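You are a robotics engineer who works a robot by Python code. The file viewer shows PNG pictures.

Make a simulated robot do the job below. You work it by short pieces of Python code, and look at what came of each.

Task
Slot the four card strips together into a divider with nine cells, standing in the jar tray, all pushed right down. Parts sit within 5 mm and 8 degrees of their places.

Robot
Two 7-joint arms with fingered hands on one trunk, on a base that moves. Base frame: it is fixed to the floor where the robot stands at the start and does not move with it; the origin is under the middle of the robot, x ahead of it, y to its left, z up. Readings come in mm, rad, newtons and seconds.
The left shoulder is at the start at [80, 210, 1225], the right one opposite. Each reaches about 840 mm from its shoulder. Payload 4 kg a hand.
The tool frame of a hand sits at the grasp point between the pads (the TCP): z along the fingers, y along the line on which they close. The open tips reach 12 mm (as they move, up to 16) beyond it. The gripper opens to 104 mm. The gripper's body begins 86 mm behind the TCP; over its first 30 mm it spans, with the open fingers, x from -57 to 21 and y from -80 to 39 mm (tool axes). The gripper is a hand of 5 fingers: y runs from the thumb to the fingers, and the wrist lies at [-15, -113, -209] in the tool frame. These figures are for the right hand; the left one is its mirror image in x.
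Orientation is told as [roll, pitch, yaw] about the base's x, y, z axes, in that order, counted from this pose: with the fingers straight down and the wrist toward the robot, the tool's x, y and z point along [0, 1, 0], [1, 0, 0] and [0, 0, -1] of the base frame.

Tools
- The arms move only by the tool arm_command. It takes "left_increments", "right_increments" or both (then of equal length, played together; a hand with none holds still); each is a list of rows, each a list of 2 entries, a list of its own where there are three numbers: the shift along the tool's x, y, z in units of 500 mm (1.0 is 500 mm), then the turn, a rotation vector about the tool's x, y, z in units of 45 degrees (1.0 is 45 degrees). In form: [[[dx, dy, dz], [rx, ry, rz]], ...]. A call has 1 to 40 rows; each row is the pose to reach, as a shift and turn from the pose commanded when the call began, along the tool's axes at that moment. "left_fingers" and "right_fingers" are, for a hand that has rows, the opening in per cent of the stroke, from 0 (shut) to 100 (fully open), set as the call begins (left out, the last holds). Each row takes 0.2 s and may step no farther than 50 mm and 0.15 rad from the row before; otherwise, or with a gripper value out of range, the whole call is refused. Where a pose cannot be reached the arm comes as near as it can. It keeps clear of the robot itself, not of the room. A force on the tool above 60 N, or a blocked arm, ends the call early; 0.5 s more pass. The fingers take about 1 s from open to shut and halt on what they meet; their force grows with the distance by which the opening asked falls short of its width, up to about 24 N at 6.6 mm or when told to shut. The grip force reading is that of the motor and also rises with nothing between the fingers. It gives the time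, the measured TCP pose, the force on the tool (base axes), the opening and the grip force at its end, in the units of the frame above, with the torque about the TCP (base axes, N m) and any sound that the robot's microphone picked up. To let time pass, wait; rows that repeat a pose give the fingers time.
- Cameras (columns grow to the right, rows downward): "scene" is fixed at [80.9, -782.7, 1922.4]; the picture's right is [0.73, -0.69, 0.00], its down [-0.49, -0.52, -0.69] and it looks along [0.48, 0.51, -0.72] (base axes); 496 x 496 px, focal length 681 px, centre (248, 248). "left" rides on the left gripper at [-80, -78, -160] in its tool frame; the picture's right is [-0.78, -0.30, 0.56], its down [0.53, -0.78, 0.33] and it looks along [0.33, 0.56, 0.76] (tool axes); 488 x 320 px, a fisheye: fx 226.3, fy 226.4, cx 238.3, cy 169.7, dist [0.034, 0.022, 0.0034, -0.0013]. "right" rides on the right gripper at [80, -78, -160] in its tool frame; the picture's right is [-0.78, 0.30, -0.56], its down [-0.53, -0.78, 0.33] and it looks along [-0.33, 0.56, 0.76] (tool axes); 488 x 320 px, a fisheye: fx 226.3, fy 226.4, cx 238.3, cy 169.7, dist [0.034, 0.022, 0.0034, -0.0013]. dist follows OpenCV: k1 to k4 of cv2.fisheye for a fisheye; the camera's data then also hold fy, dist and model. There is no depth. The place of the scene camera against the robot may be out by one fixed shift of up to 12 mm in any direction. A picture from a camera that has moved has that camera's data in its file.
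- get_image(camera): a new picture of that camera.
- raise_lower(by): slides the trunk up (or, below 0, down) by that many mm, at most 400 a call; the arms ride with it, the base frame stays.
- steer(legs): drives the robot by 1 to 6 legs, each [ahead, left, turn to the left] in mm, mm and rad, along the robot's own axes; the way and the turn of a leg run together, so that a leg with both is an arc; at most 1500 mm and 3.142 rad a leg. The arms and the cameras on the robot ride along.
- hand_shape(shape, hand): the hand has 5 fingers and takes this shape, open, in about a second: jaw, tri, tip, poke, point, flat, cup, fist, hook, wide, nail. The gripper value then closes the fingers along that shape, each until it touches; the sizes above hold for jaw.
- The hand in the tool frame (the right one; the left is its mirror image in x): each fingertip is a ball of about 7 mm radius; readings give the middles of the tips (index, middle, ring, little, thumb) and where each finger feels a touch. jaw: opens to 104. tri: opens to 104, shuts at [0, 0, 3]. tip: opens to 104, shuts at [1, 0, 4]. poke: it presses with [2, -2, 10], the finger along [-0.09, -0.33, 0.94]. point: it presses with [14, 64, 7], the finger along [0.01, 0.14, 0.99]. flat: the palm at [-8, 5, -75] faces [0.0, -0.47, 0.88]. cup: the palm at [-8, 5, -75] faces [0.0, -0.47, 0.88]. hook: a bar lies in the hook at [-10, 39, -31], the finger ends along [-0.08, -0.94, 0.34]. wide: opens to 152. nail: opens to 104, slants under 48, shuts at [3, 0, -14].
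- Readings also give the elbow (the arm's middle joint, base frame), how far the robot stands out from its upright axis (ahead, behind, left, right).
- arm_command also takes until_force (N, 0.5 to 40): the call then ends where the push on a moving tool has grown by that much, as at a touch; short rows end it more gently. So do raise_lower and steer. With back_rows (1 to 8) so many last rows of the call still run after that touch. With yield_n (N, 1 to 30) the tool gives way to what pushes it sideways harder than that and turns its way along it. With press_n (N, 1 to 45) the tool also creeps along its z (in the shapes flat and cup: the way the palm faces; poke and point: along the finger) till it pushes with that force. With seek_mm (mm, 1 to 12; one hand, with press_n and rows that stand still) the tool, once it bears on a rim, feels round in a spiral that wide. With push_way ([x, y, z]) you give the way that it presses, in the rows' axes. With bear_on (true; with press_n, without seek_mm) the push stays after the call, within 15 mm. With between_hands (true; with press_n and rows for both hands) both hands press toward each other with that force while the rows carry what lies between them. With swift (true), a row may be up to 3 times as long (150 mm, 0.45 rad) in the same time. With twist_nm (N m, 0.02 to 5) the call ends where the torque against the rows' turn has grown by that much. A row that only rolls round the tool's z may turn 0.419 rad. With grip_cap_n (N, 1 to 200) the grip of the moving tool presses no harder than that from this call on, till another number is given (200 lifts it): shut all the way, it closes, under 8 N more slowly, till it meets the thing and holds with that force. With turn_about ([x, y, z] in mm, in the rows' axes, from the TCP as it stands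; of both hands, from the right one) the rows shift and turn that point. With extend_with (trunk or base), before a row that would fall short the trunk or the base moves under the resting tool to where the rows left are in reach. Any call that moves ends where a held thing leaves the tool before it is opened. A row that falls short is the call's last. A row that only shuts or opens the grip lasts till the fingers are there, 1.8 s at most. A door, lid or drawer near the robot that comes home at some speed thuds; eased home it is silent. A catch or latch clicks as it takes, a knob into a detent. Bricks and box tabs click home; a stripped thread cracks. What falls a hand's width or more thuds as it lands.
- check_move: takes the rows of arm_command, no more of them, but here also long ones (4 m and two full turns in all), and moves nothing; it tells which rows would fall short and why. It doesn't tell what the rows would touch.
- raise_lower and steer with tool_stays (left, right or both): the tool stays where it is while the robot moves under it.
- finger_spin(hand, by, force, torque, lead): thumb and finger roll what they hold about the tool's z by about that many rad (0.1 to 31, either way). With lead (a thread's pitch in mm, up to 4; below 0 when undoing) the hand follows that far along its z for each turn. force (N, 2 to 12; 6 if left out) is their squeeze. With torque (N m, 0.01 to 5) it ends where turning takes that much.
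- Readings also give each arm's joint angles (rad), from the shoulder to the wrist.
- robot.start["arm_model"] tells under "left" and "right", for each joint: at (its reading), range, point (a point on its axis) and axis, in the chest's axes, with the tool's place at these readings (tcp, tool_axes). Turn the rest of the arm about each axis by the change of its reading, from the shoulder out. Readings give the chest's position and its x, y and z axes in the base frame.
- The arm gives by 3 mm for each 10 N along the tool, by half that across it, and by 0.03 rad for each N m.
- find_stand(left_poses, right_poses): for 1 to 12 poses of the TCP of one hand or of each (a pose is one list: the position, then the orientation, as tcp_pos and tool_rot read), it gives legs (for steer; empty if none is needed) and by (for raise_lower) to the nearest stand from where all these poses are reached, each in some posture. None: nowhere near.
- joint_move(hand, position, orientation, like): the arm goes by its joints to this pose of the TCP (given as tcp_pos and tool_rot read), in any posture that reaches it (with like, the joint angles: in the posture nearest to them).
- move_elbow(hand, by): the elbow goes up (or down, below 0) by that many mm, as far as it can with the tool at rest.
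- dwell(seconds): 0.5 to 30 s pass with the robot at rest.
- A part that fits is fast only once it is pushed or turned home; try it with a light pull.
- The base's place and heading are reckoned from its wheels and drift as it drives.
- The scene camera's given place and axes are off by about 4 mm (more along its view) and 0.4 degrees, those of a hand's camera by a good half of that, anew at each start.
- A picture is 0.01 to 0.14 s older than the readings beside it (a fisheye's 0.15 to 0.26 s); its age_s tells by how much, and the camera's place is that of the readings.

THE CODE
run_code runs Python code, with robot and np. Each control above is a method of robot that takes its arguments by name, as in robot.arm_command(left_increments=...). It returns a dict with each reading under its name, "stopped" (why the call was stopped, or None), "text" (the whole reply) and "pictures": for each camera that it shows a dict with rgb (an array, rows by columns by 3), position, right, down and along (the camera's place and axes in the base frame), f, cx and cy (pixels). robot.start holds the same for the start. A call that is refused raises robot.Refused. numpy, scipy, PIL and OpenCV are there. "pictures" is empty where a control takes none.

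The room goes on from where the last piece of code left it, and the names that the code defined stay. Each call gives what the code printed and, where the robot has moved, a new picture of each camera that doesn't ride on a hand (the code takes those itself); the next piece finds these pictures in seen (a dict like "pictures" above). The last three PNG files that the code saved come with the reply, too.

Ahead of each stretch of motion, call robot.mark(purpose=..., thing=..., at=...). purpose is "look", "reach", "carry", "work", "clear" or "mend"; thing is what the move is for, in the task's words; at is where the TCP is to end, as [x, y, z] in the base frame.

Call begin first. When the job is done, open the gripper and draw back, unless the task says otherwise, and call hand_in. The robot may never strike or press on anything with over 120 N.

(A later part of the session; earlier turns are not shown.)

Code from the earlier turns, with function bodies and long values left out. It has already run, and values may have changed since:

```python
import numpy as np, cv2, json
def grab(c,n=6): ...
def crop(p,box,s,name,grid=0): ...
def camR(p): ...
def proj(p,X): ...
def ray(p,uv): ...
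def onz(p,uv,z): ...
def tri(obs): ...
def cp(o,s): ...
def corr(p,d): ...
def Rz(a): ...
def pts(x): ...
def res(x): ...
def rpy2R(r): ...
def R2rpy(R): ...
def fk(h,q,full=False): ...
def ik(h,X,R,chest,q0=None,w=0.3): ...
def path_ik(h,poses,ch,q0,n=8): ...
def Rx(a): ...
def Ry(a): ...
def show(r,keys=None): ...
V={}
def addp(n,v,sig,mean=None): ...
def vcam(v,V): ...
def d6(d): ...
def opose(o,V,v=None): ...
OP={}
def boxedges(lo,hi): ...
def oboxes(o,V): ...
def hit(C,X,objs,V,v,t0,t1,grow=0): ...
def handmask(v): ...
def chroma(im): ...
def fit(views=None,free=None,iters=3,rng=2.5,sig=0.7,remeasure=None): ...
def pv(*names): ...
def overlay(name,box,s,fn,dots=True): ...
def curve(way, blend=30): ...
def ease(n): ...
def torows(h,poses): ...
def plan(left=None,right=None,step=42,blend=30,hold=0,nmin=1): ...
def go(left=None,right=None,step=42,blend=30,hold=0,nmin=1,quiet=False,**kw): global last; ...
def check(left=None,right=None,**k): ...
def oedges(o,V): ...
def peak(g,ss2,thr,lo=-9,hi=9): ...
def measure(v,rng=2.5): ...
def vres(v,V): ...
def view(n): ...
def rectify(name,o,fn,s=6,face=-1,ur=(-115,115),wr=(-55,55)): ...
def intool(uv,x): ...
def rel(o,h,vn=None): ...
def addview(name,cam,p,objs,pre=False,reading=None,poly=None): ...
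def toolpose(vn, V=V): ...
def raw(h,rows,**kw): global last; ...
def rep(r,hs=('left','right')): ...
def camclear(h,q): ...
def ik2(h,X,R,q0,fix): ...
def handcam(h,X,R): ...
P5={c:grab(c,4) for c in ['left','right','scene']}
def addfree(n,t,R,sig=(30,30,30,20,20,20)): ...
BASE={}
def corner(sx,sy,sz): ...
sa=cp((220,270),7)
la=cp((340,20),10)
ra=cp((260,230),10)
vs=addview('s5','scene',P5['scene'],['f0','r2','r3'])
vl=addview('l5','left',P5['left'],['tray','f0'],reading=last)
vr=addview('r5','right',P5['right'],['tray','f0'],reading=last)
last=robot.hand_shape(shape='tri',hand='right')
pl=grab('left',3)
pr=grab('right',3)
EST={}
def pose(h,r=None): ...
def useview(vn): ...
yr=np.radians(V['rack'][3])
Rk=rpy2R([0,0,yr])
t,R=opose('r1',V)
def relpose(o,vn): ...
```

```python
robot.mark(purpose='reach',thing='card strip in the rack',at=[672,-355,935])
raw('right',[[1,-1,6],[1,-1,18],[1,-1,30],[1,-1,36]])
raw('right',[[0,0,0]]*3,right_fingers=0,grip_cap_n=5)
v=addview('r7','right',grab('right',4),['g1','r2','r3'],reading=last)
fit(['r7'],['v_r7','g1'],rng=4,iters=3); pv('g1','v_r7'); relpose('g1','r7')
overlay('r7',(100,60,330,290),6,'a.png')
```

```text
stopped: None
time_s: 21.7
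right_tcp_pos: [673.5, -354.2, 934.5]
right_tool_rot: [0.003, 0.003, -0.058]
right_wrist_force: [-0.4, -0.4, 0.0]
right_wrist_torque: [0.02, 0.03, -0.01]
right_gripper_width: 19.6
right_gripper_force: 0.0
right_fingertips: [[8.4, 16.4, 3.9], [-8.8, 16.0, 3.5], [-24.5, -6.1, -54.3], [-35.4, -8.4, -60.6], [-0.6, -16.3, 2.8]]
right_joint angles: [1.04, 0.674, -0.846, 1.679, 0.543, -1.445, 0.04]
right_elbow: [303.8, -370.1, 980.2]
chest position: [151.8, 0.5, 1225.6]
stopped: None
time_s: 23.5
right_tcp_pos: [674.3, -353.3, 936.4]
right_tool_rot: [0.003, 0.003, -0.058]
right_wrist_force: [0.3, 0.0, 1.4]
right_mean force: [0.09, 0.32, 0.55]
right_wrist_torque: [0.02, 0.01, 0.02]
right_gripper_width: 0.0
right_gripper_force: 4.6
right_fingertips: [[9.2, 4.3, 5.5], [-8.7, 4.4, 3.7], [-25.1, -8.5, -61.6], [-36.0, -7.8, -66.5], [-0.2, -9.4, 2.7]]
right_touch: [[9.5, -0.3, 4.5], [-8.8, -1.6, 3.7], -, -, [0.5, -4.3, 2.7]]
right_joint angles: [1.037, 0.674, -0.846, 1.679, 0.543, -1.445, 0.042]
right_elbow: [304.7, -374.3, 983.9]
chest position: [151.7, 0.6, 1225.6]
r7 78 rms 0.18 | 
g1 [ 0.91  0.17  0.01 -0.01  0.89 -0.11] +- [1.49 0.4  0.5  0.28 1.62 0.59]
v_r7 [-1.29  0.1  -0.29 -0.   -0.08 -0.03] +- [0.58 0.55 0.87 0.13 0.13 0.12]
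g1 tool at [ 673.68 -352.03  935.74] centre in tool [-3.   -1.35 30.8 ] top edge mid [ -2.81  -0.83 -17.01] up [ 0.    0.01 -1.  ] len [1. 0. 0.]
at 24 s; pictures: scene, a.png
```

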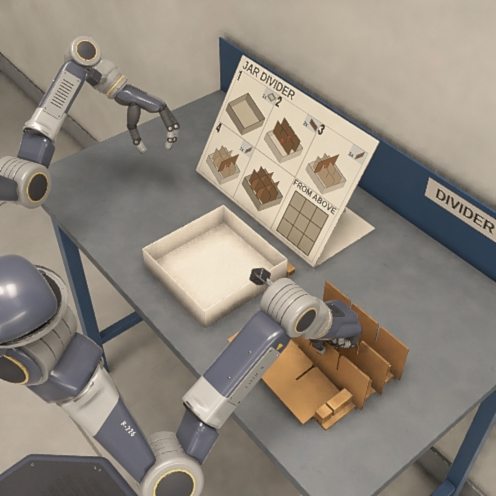

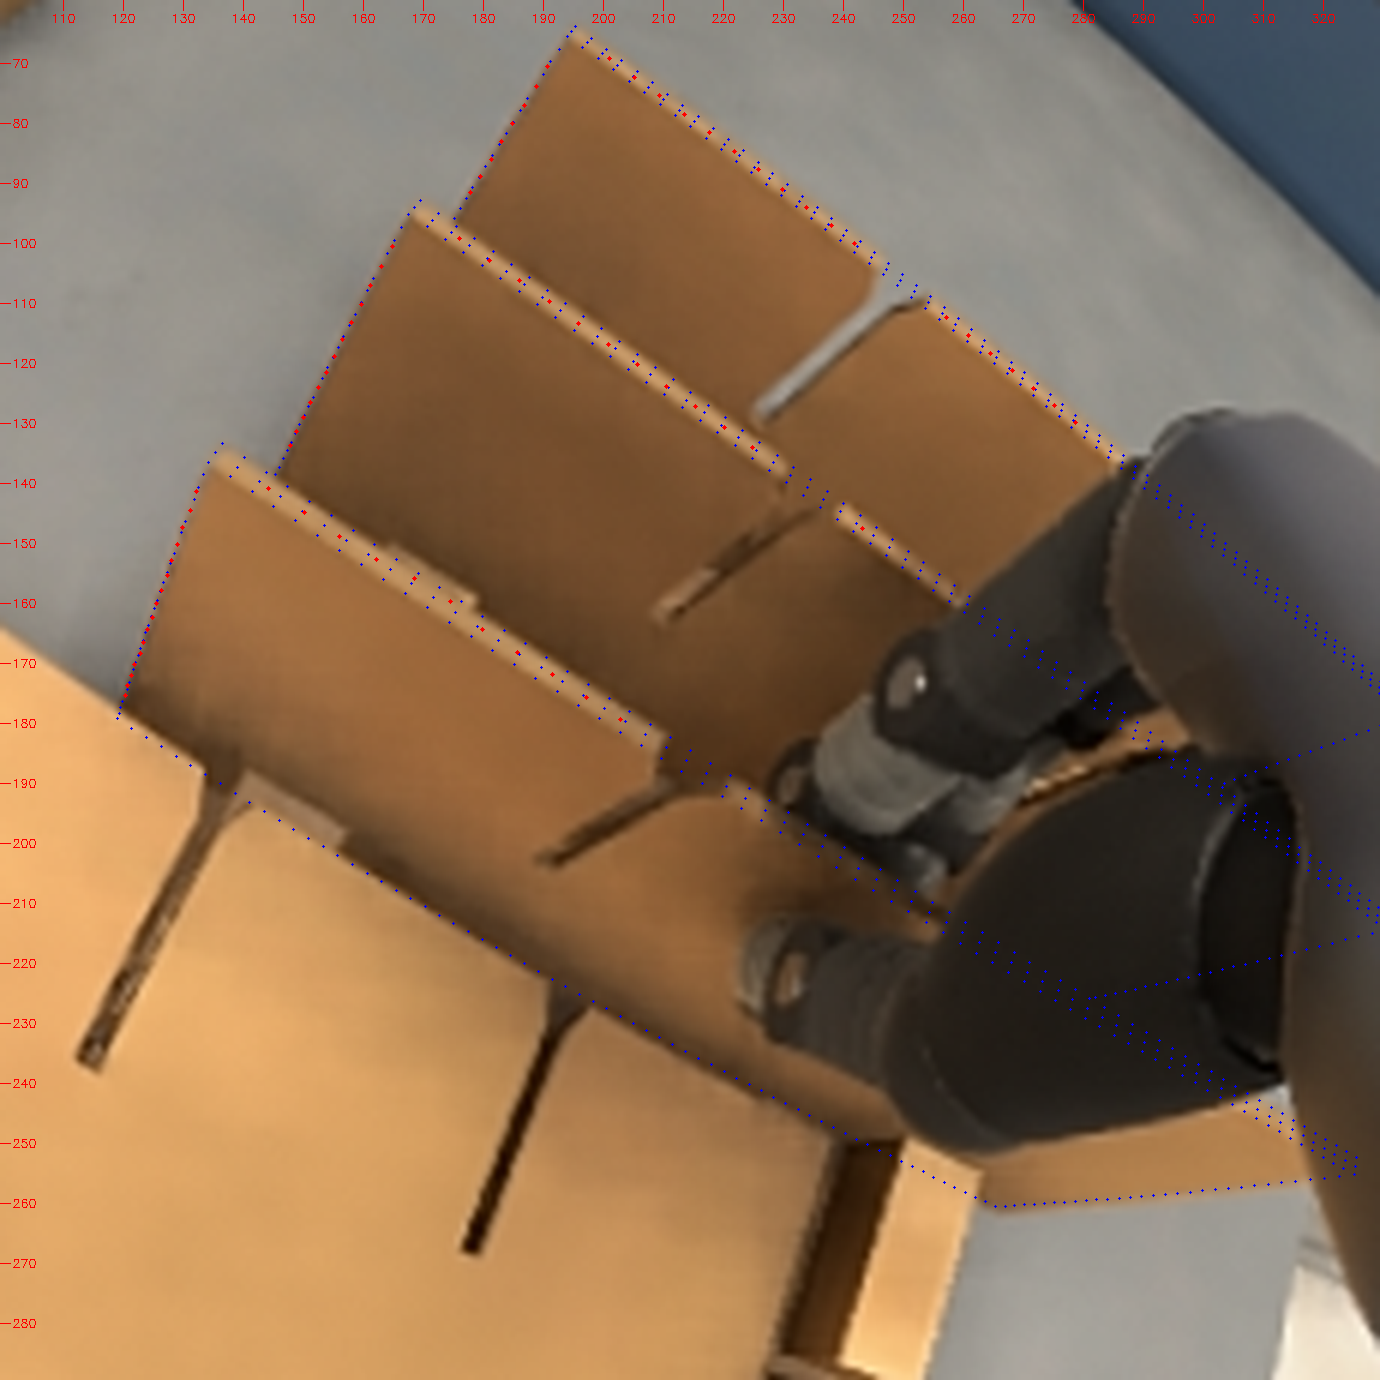

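```python
robot.mark(purpose='carry',thing='card strip',at=[673,-353,964])
raw('right',[[0,0,-3],[0,0,-9],[0,0,-17],[0,0,-24],[0,0,-28],[0,0,-28],[0,0,-28]])
pr=grab('right',4); pl=grab('left',4); ps=grab('scene',4)
crop(pr,(100,60,330,290),6,'a.png',10); crop(pl,(340,0,470,130),9,'b.png',10); crop(ps,(220,270,420,440),6,'c.png',10)
```

```text
stopped: None
time_s: 25.2
right_tcp_pos: [674.2, -354.4, 963.4]
right_tool_rot: [0.003, 0.003, -0.058]
right_wrist_force: [-0.5, 0.3, -0.1]
right_mean force: [-0.18, 0.44, -0.32]
right_wrist_torque: [0.01, -0.02, 0.0]
right_gripper_width: 0.0
right_gripper_force: 5.1
right_fingertips: [[8.6, 4.2, 4.1], [-9.4, 5.6, 4.4], [-25.3, -6.1, -64.4], [-37.1, -6.0, -68.9], [-0.2, -9.4, 2.7]]
right_touch: [[9.4, -1.0, 4.1], [-9.1, -1.1, 4.5], -, -, [-0.2, -3.5, 2.4]]
right_joint angles: [1.016, 0.737, -0.81, 1.702, 0.578, -1.517, 0.07]
right_elbow: [314.4, -381.1, 994.1]
chest position: [151.9, 0.5, 1225.6]
at 25 s; pictures: scene, a.png, b.png, c.png
```

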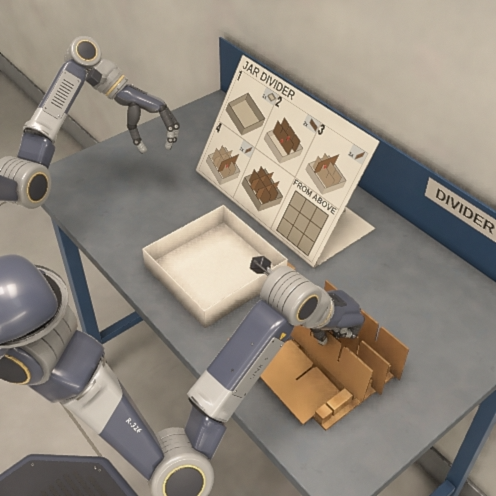

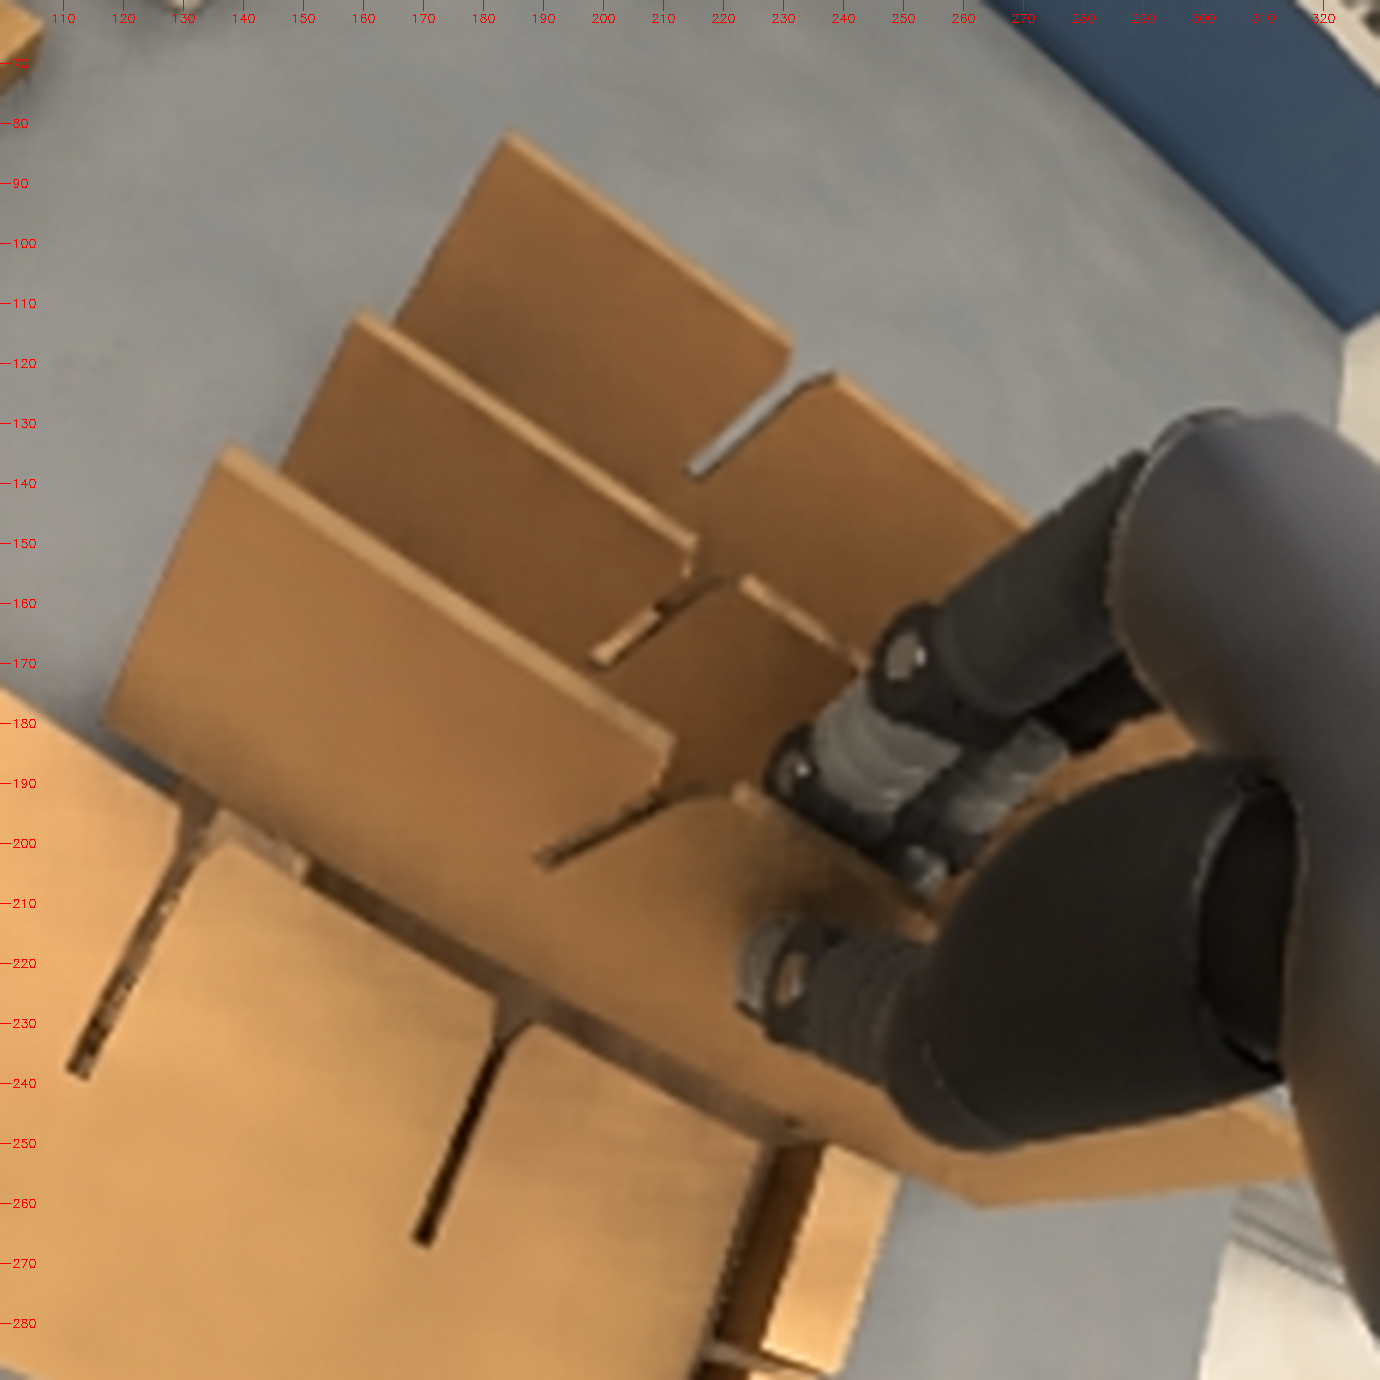

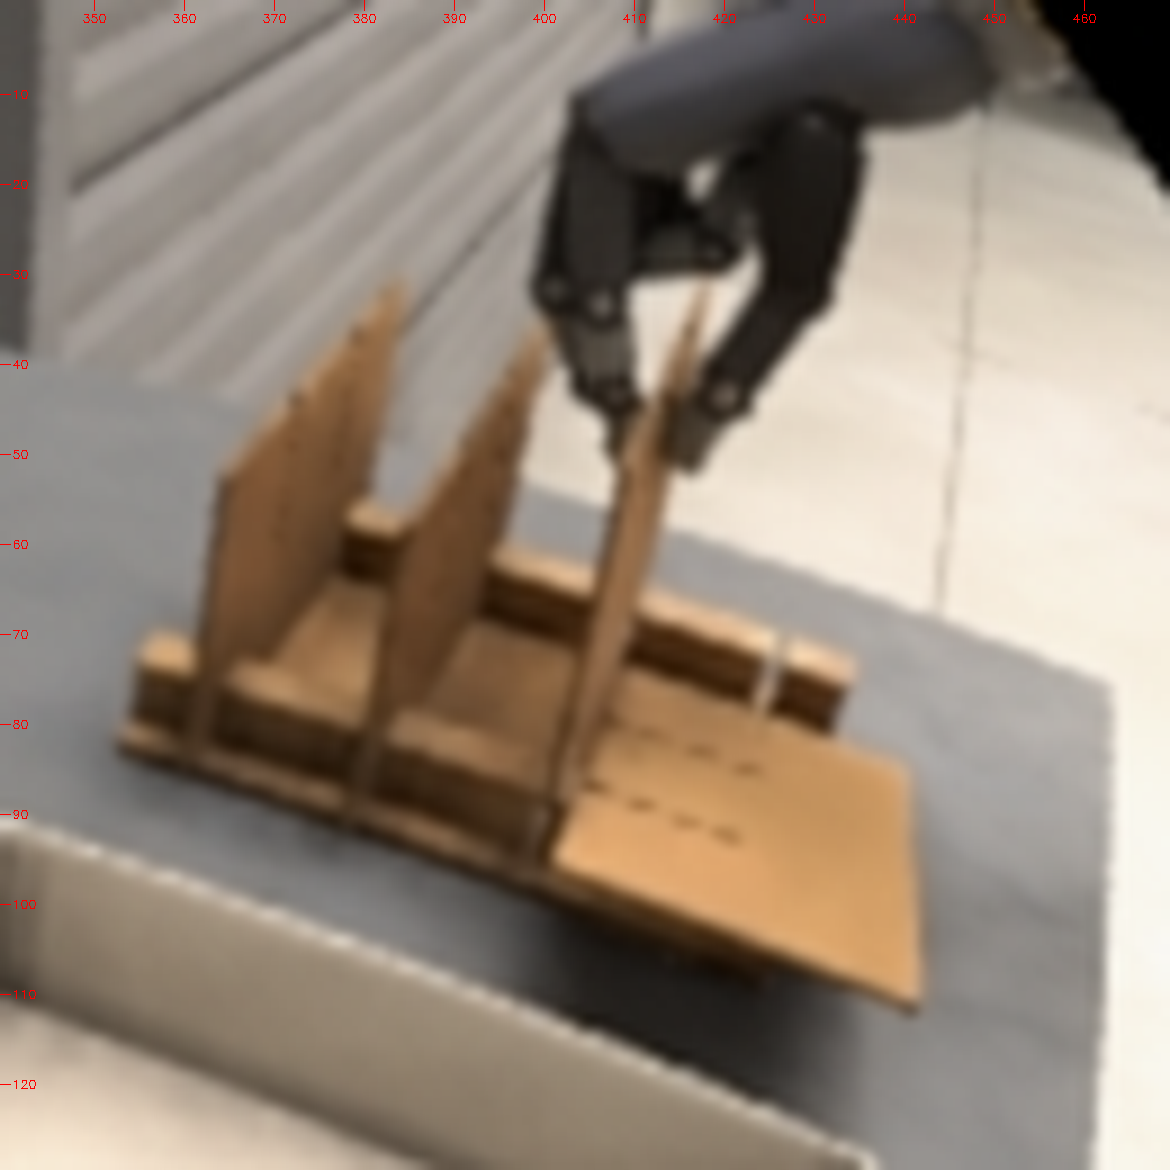

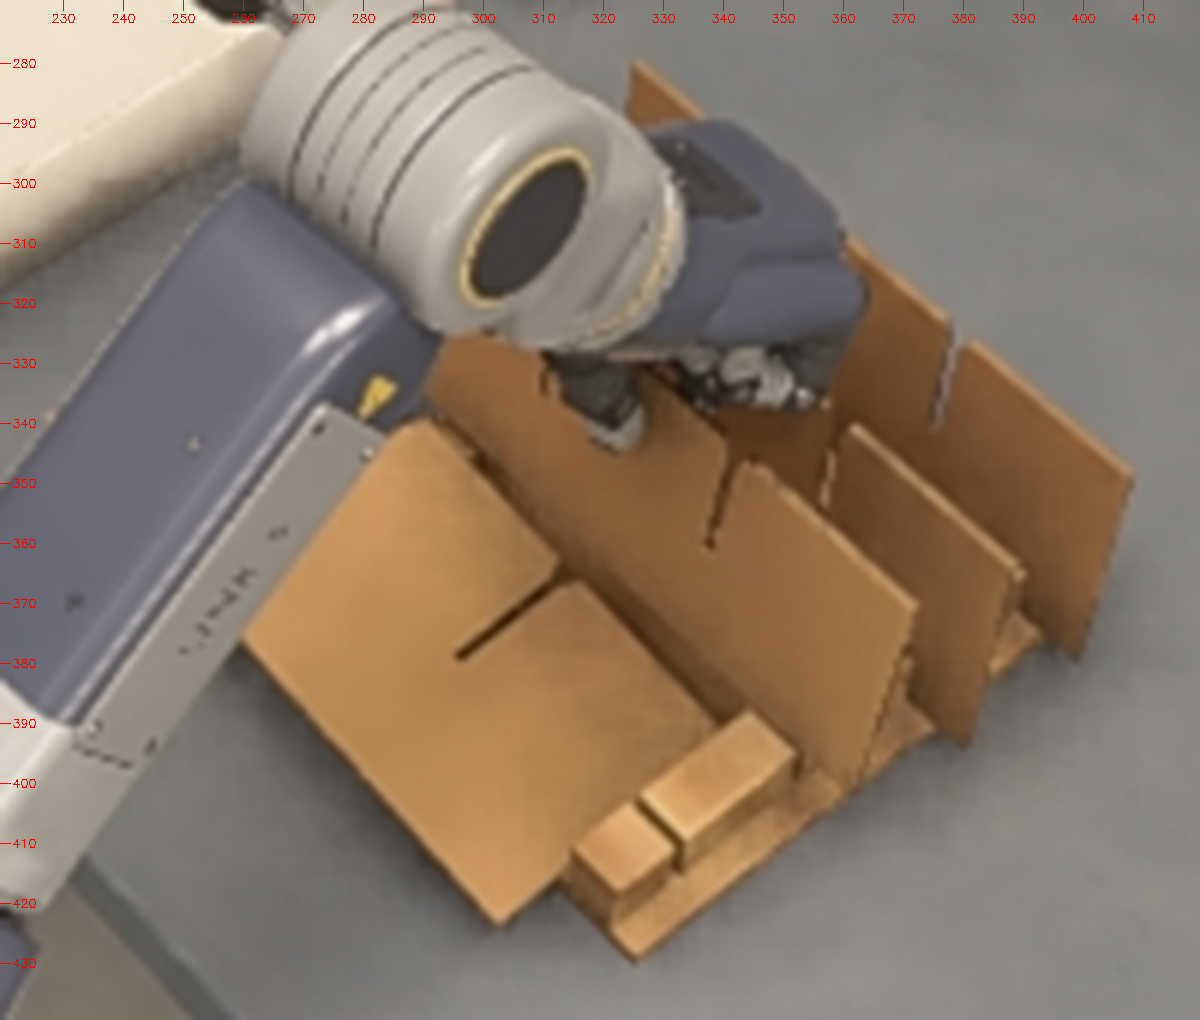

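```python
robot.mark(purpose='carry',thing='card strip',at=[674,-354,1012])
raw('right',[[0,0,-6],[0,0,-17],[0,0,-30],[0,0,-42],[0,0,-48],[0,0,-48]])
pr=grab('right',4); pl=grab('left',4); ps=grab('scene',4)
crop(pr,(100,60,330,290),6,'a.png',10); crop(pl,(340,0,470,130),9,'b.png',10); crop(ps,(220,270,420,440),6,'c.png',10)
```

```text
stopped: None
time_s: 26.6
right_tcp_pos: [674.5, -355.7, 1010.3]
right_tool_rot: [0.003, 0.003, -0.058]
right_wrist_force: [0.5, -0.3, 0.1]
right_wrist_torque: [-0.03, 0.0, 0.01]
right_gripper_width: 0.0
right_gripper_force: 5.0
right_fingertips: [[8.6, 4.2, 4.1], [-9.4, 5.6, 4.4], [-25.0, -5.4, -62.8], [-37.1, -6.0, -68.9], [-0.1, -7.9, 3.2]]
right_touch: [[9.1, -1.8, 3.9], [-9.6, 0.5, 3.8], -, -, [-0.2, -3.9, 2.6]]
right_joint angles: [0.983, 0.864, -0.766, 1.714, 0.654, -1.62, 0.127]
right_elbow: [340.8, -401.3, 1022.2]
chest position: [151.9, 0.4, 1225.7]
at 27 s; pictures: scene, a.png, b.png, c.png
```

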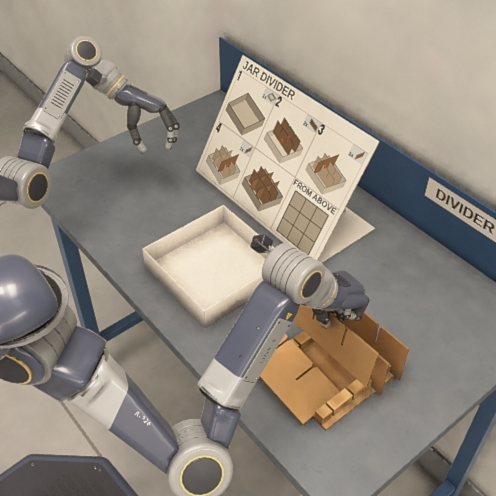

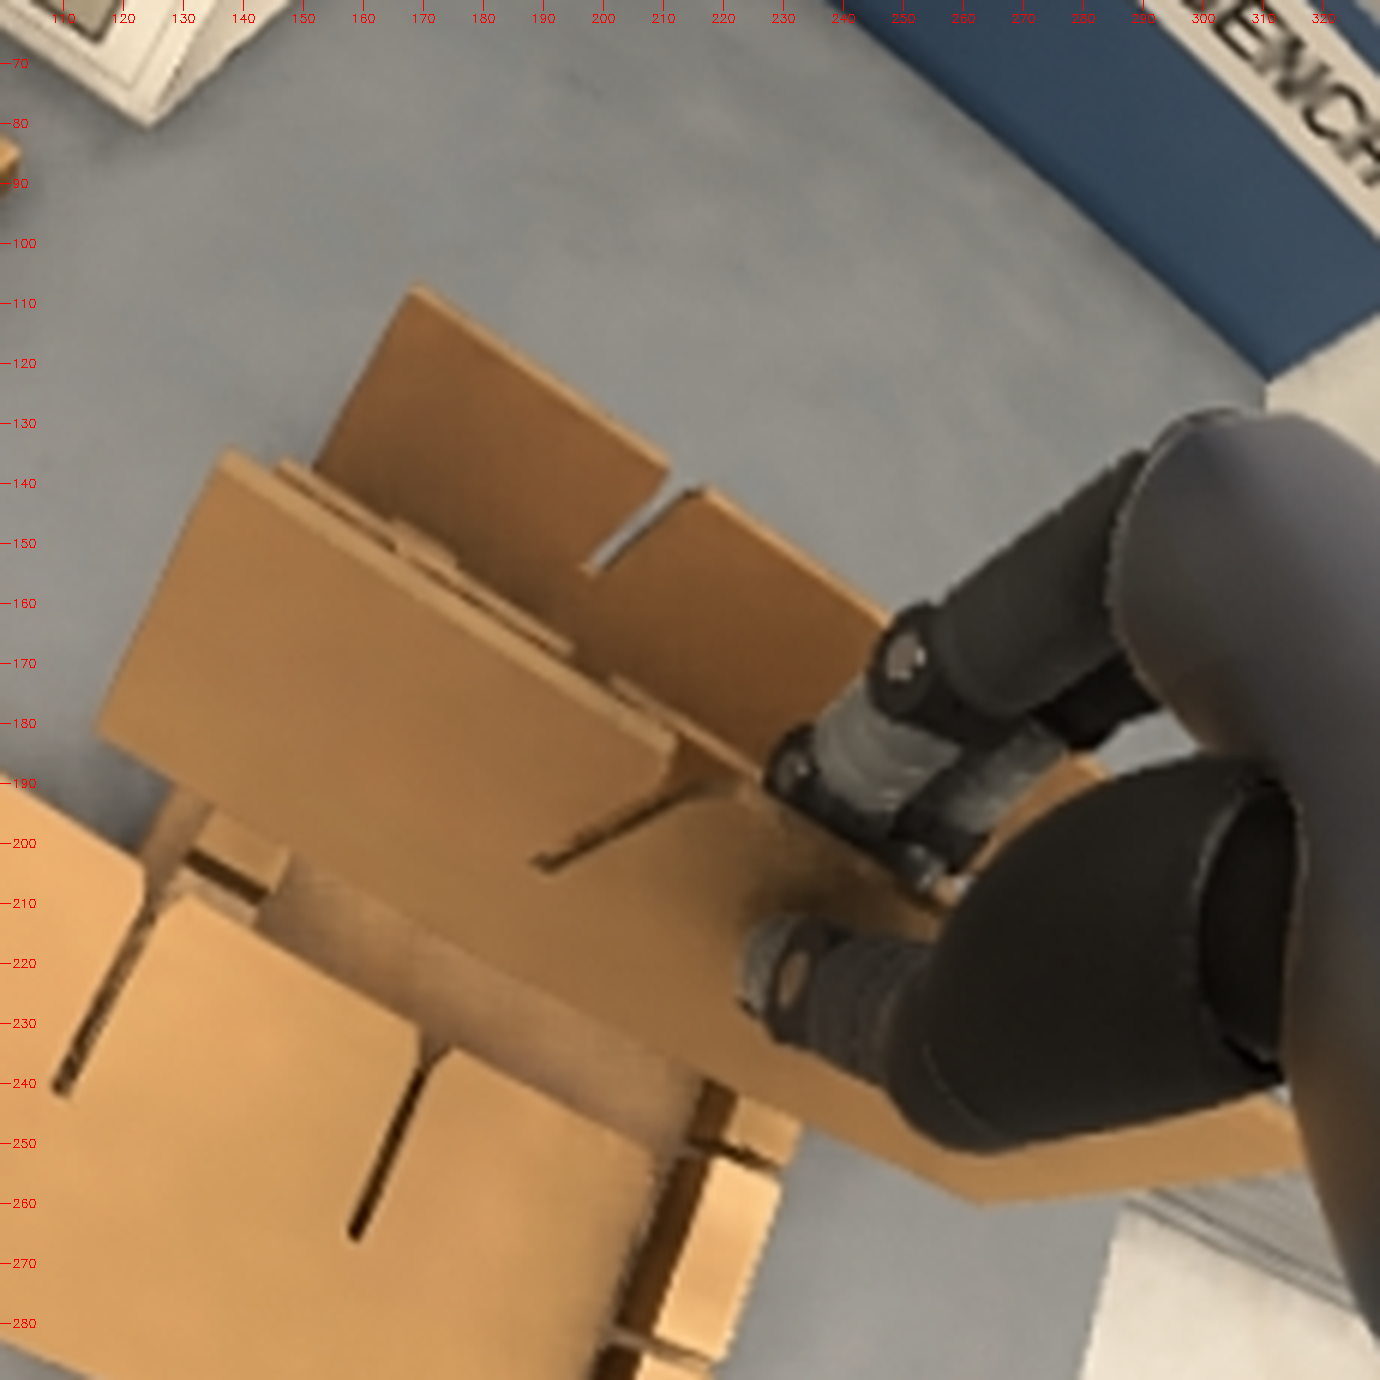

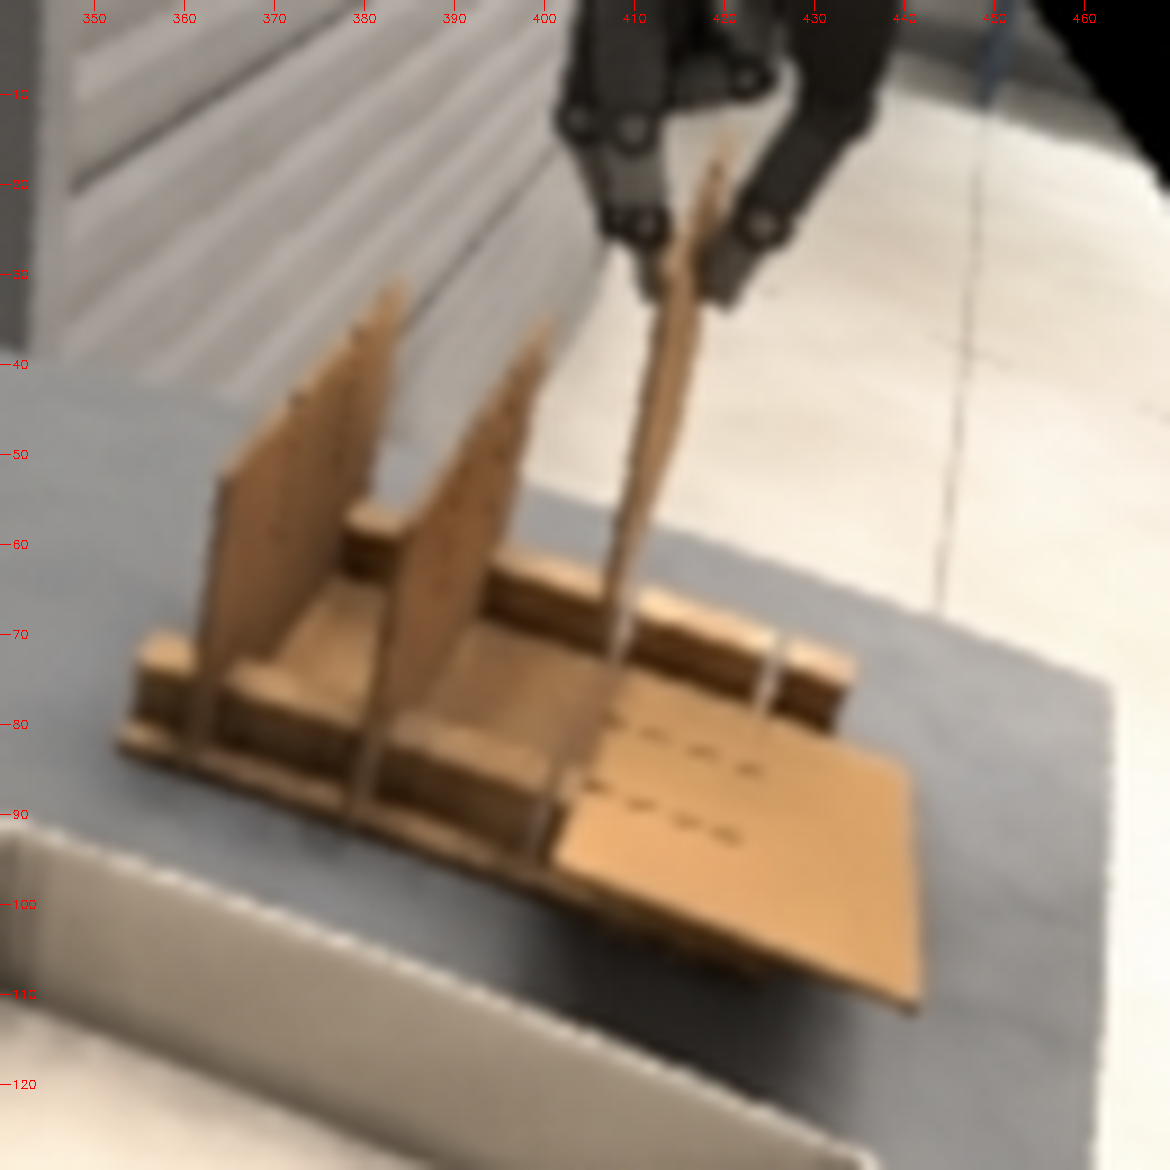

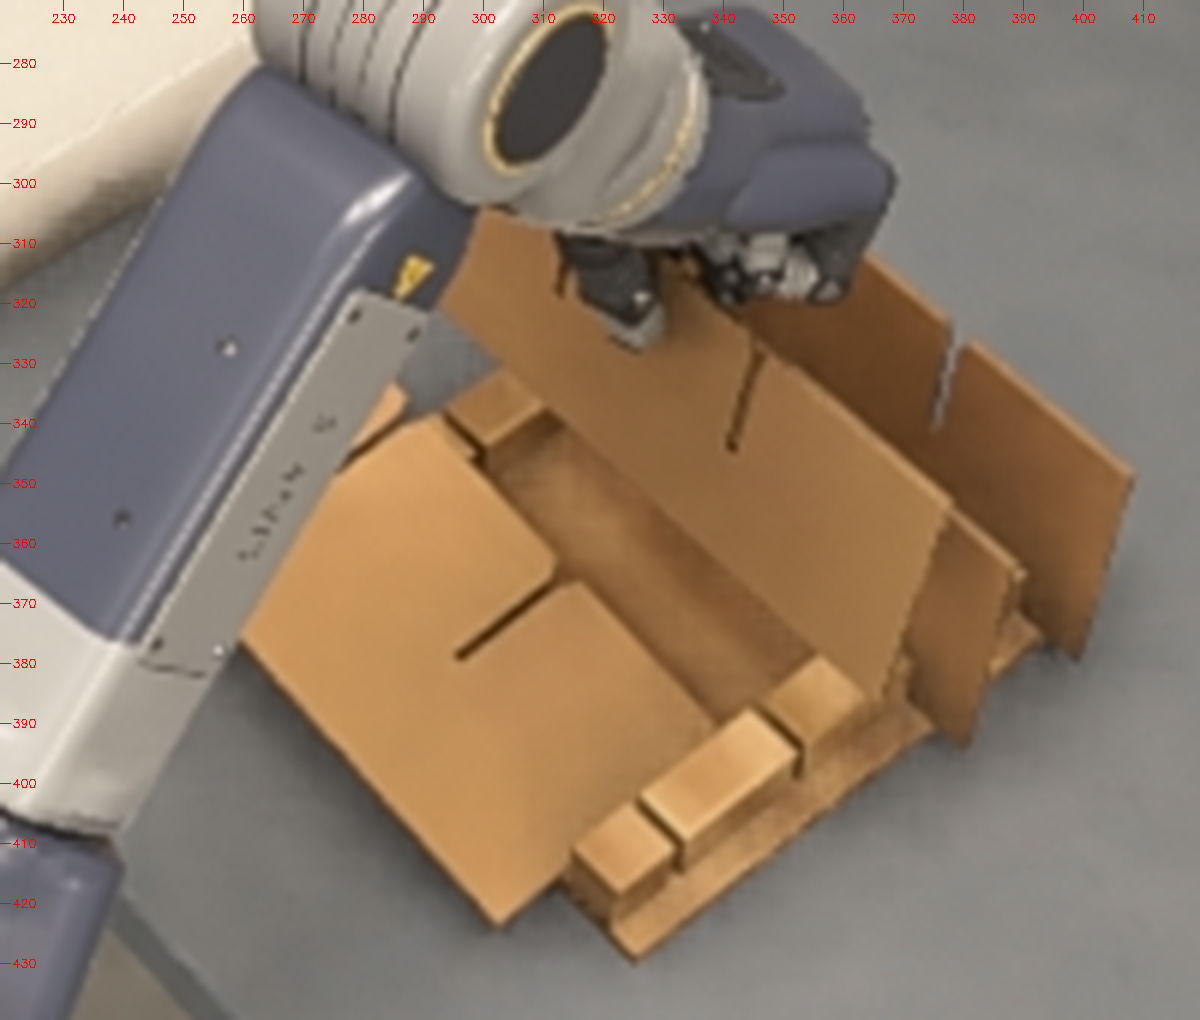

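```python
yt=np.radians(V['tray'][3]); Rt=rpy2R([0,np.radians(1.5),yt])
robot.mark(purpose='carry',thing='card strip',at=[732.5,-25.3,994])
go(right=[([686,-150,1015],Rt),([732.5,-40,1008],Rt),([732.5,-25.3,994],Rt)],step=28,blend=25,hold=1)
pr=grab('right',4); pl=grab('left',4); ps=grab('scene',4)
crop(pr,(40,100,330,320),5,'a.png',10); crop(pl,(260,20,470,245),6,'b.png',10); crop(ps,(130,150,330,340),6,'c.png',10)
```

```text
stopped: None
time_s: 30.5
right_tcp_pos: [730.6, -26.5, 995.1]
right_tool_rot: [-0.001, 0.018, -0.057]
right_wrist_force: [0.0, 0.0, -0.5]
right_wrist_torque: [-0.01, -0.01, 0.02]
right_gripper_width: 0.0
right_gripper_force: 5.1
right_fingertips: [[8.6, 4.2, 4.1], [-9.4, 5.6, 4.4], [-25.0, -5.4, -62.8], [-37.1, -6.0, -68.9], [-0.1, -7.9, 3.2]]
right_touch: [[8.9, -0.5, 3.5], [-9.2, -0.6, 3.6], -, -, [-0.2, -3.7, 3.3]]
right_joint angles: [0.122, 1.038, -0.918, 1.433, 0.347, -1.653, 0.862]
right_elbow: [477.2, -258.3, 1060.3]
right joints allow a turn about the tool's z of: [1.745, -2.269]
chest position: [152.8, 0.4, 1224.2]
at 31 s; pictures: scene, a.png, b.png, c.png
```

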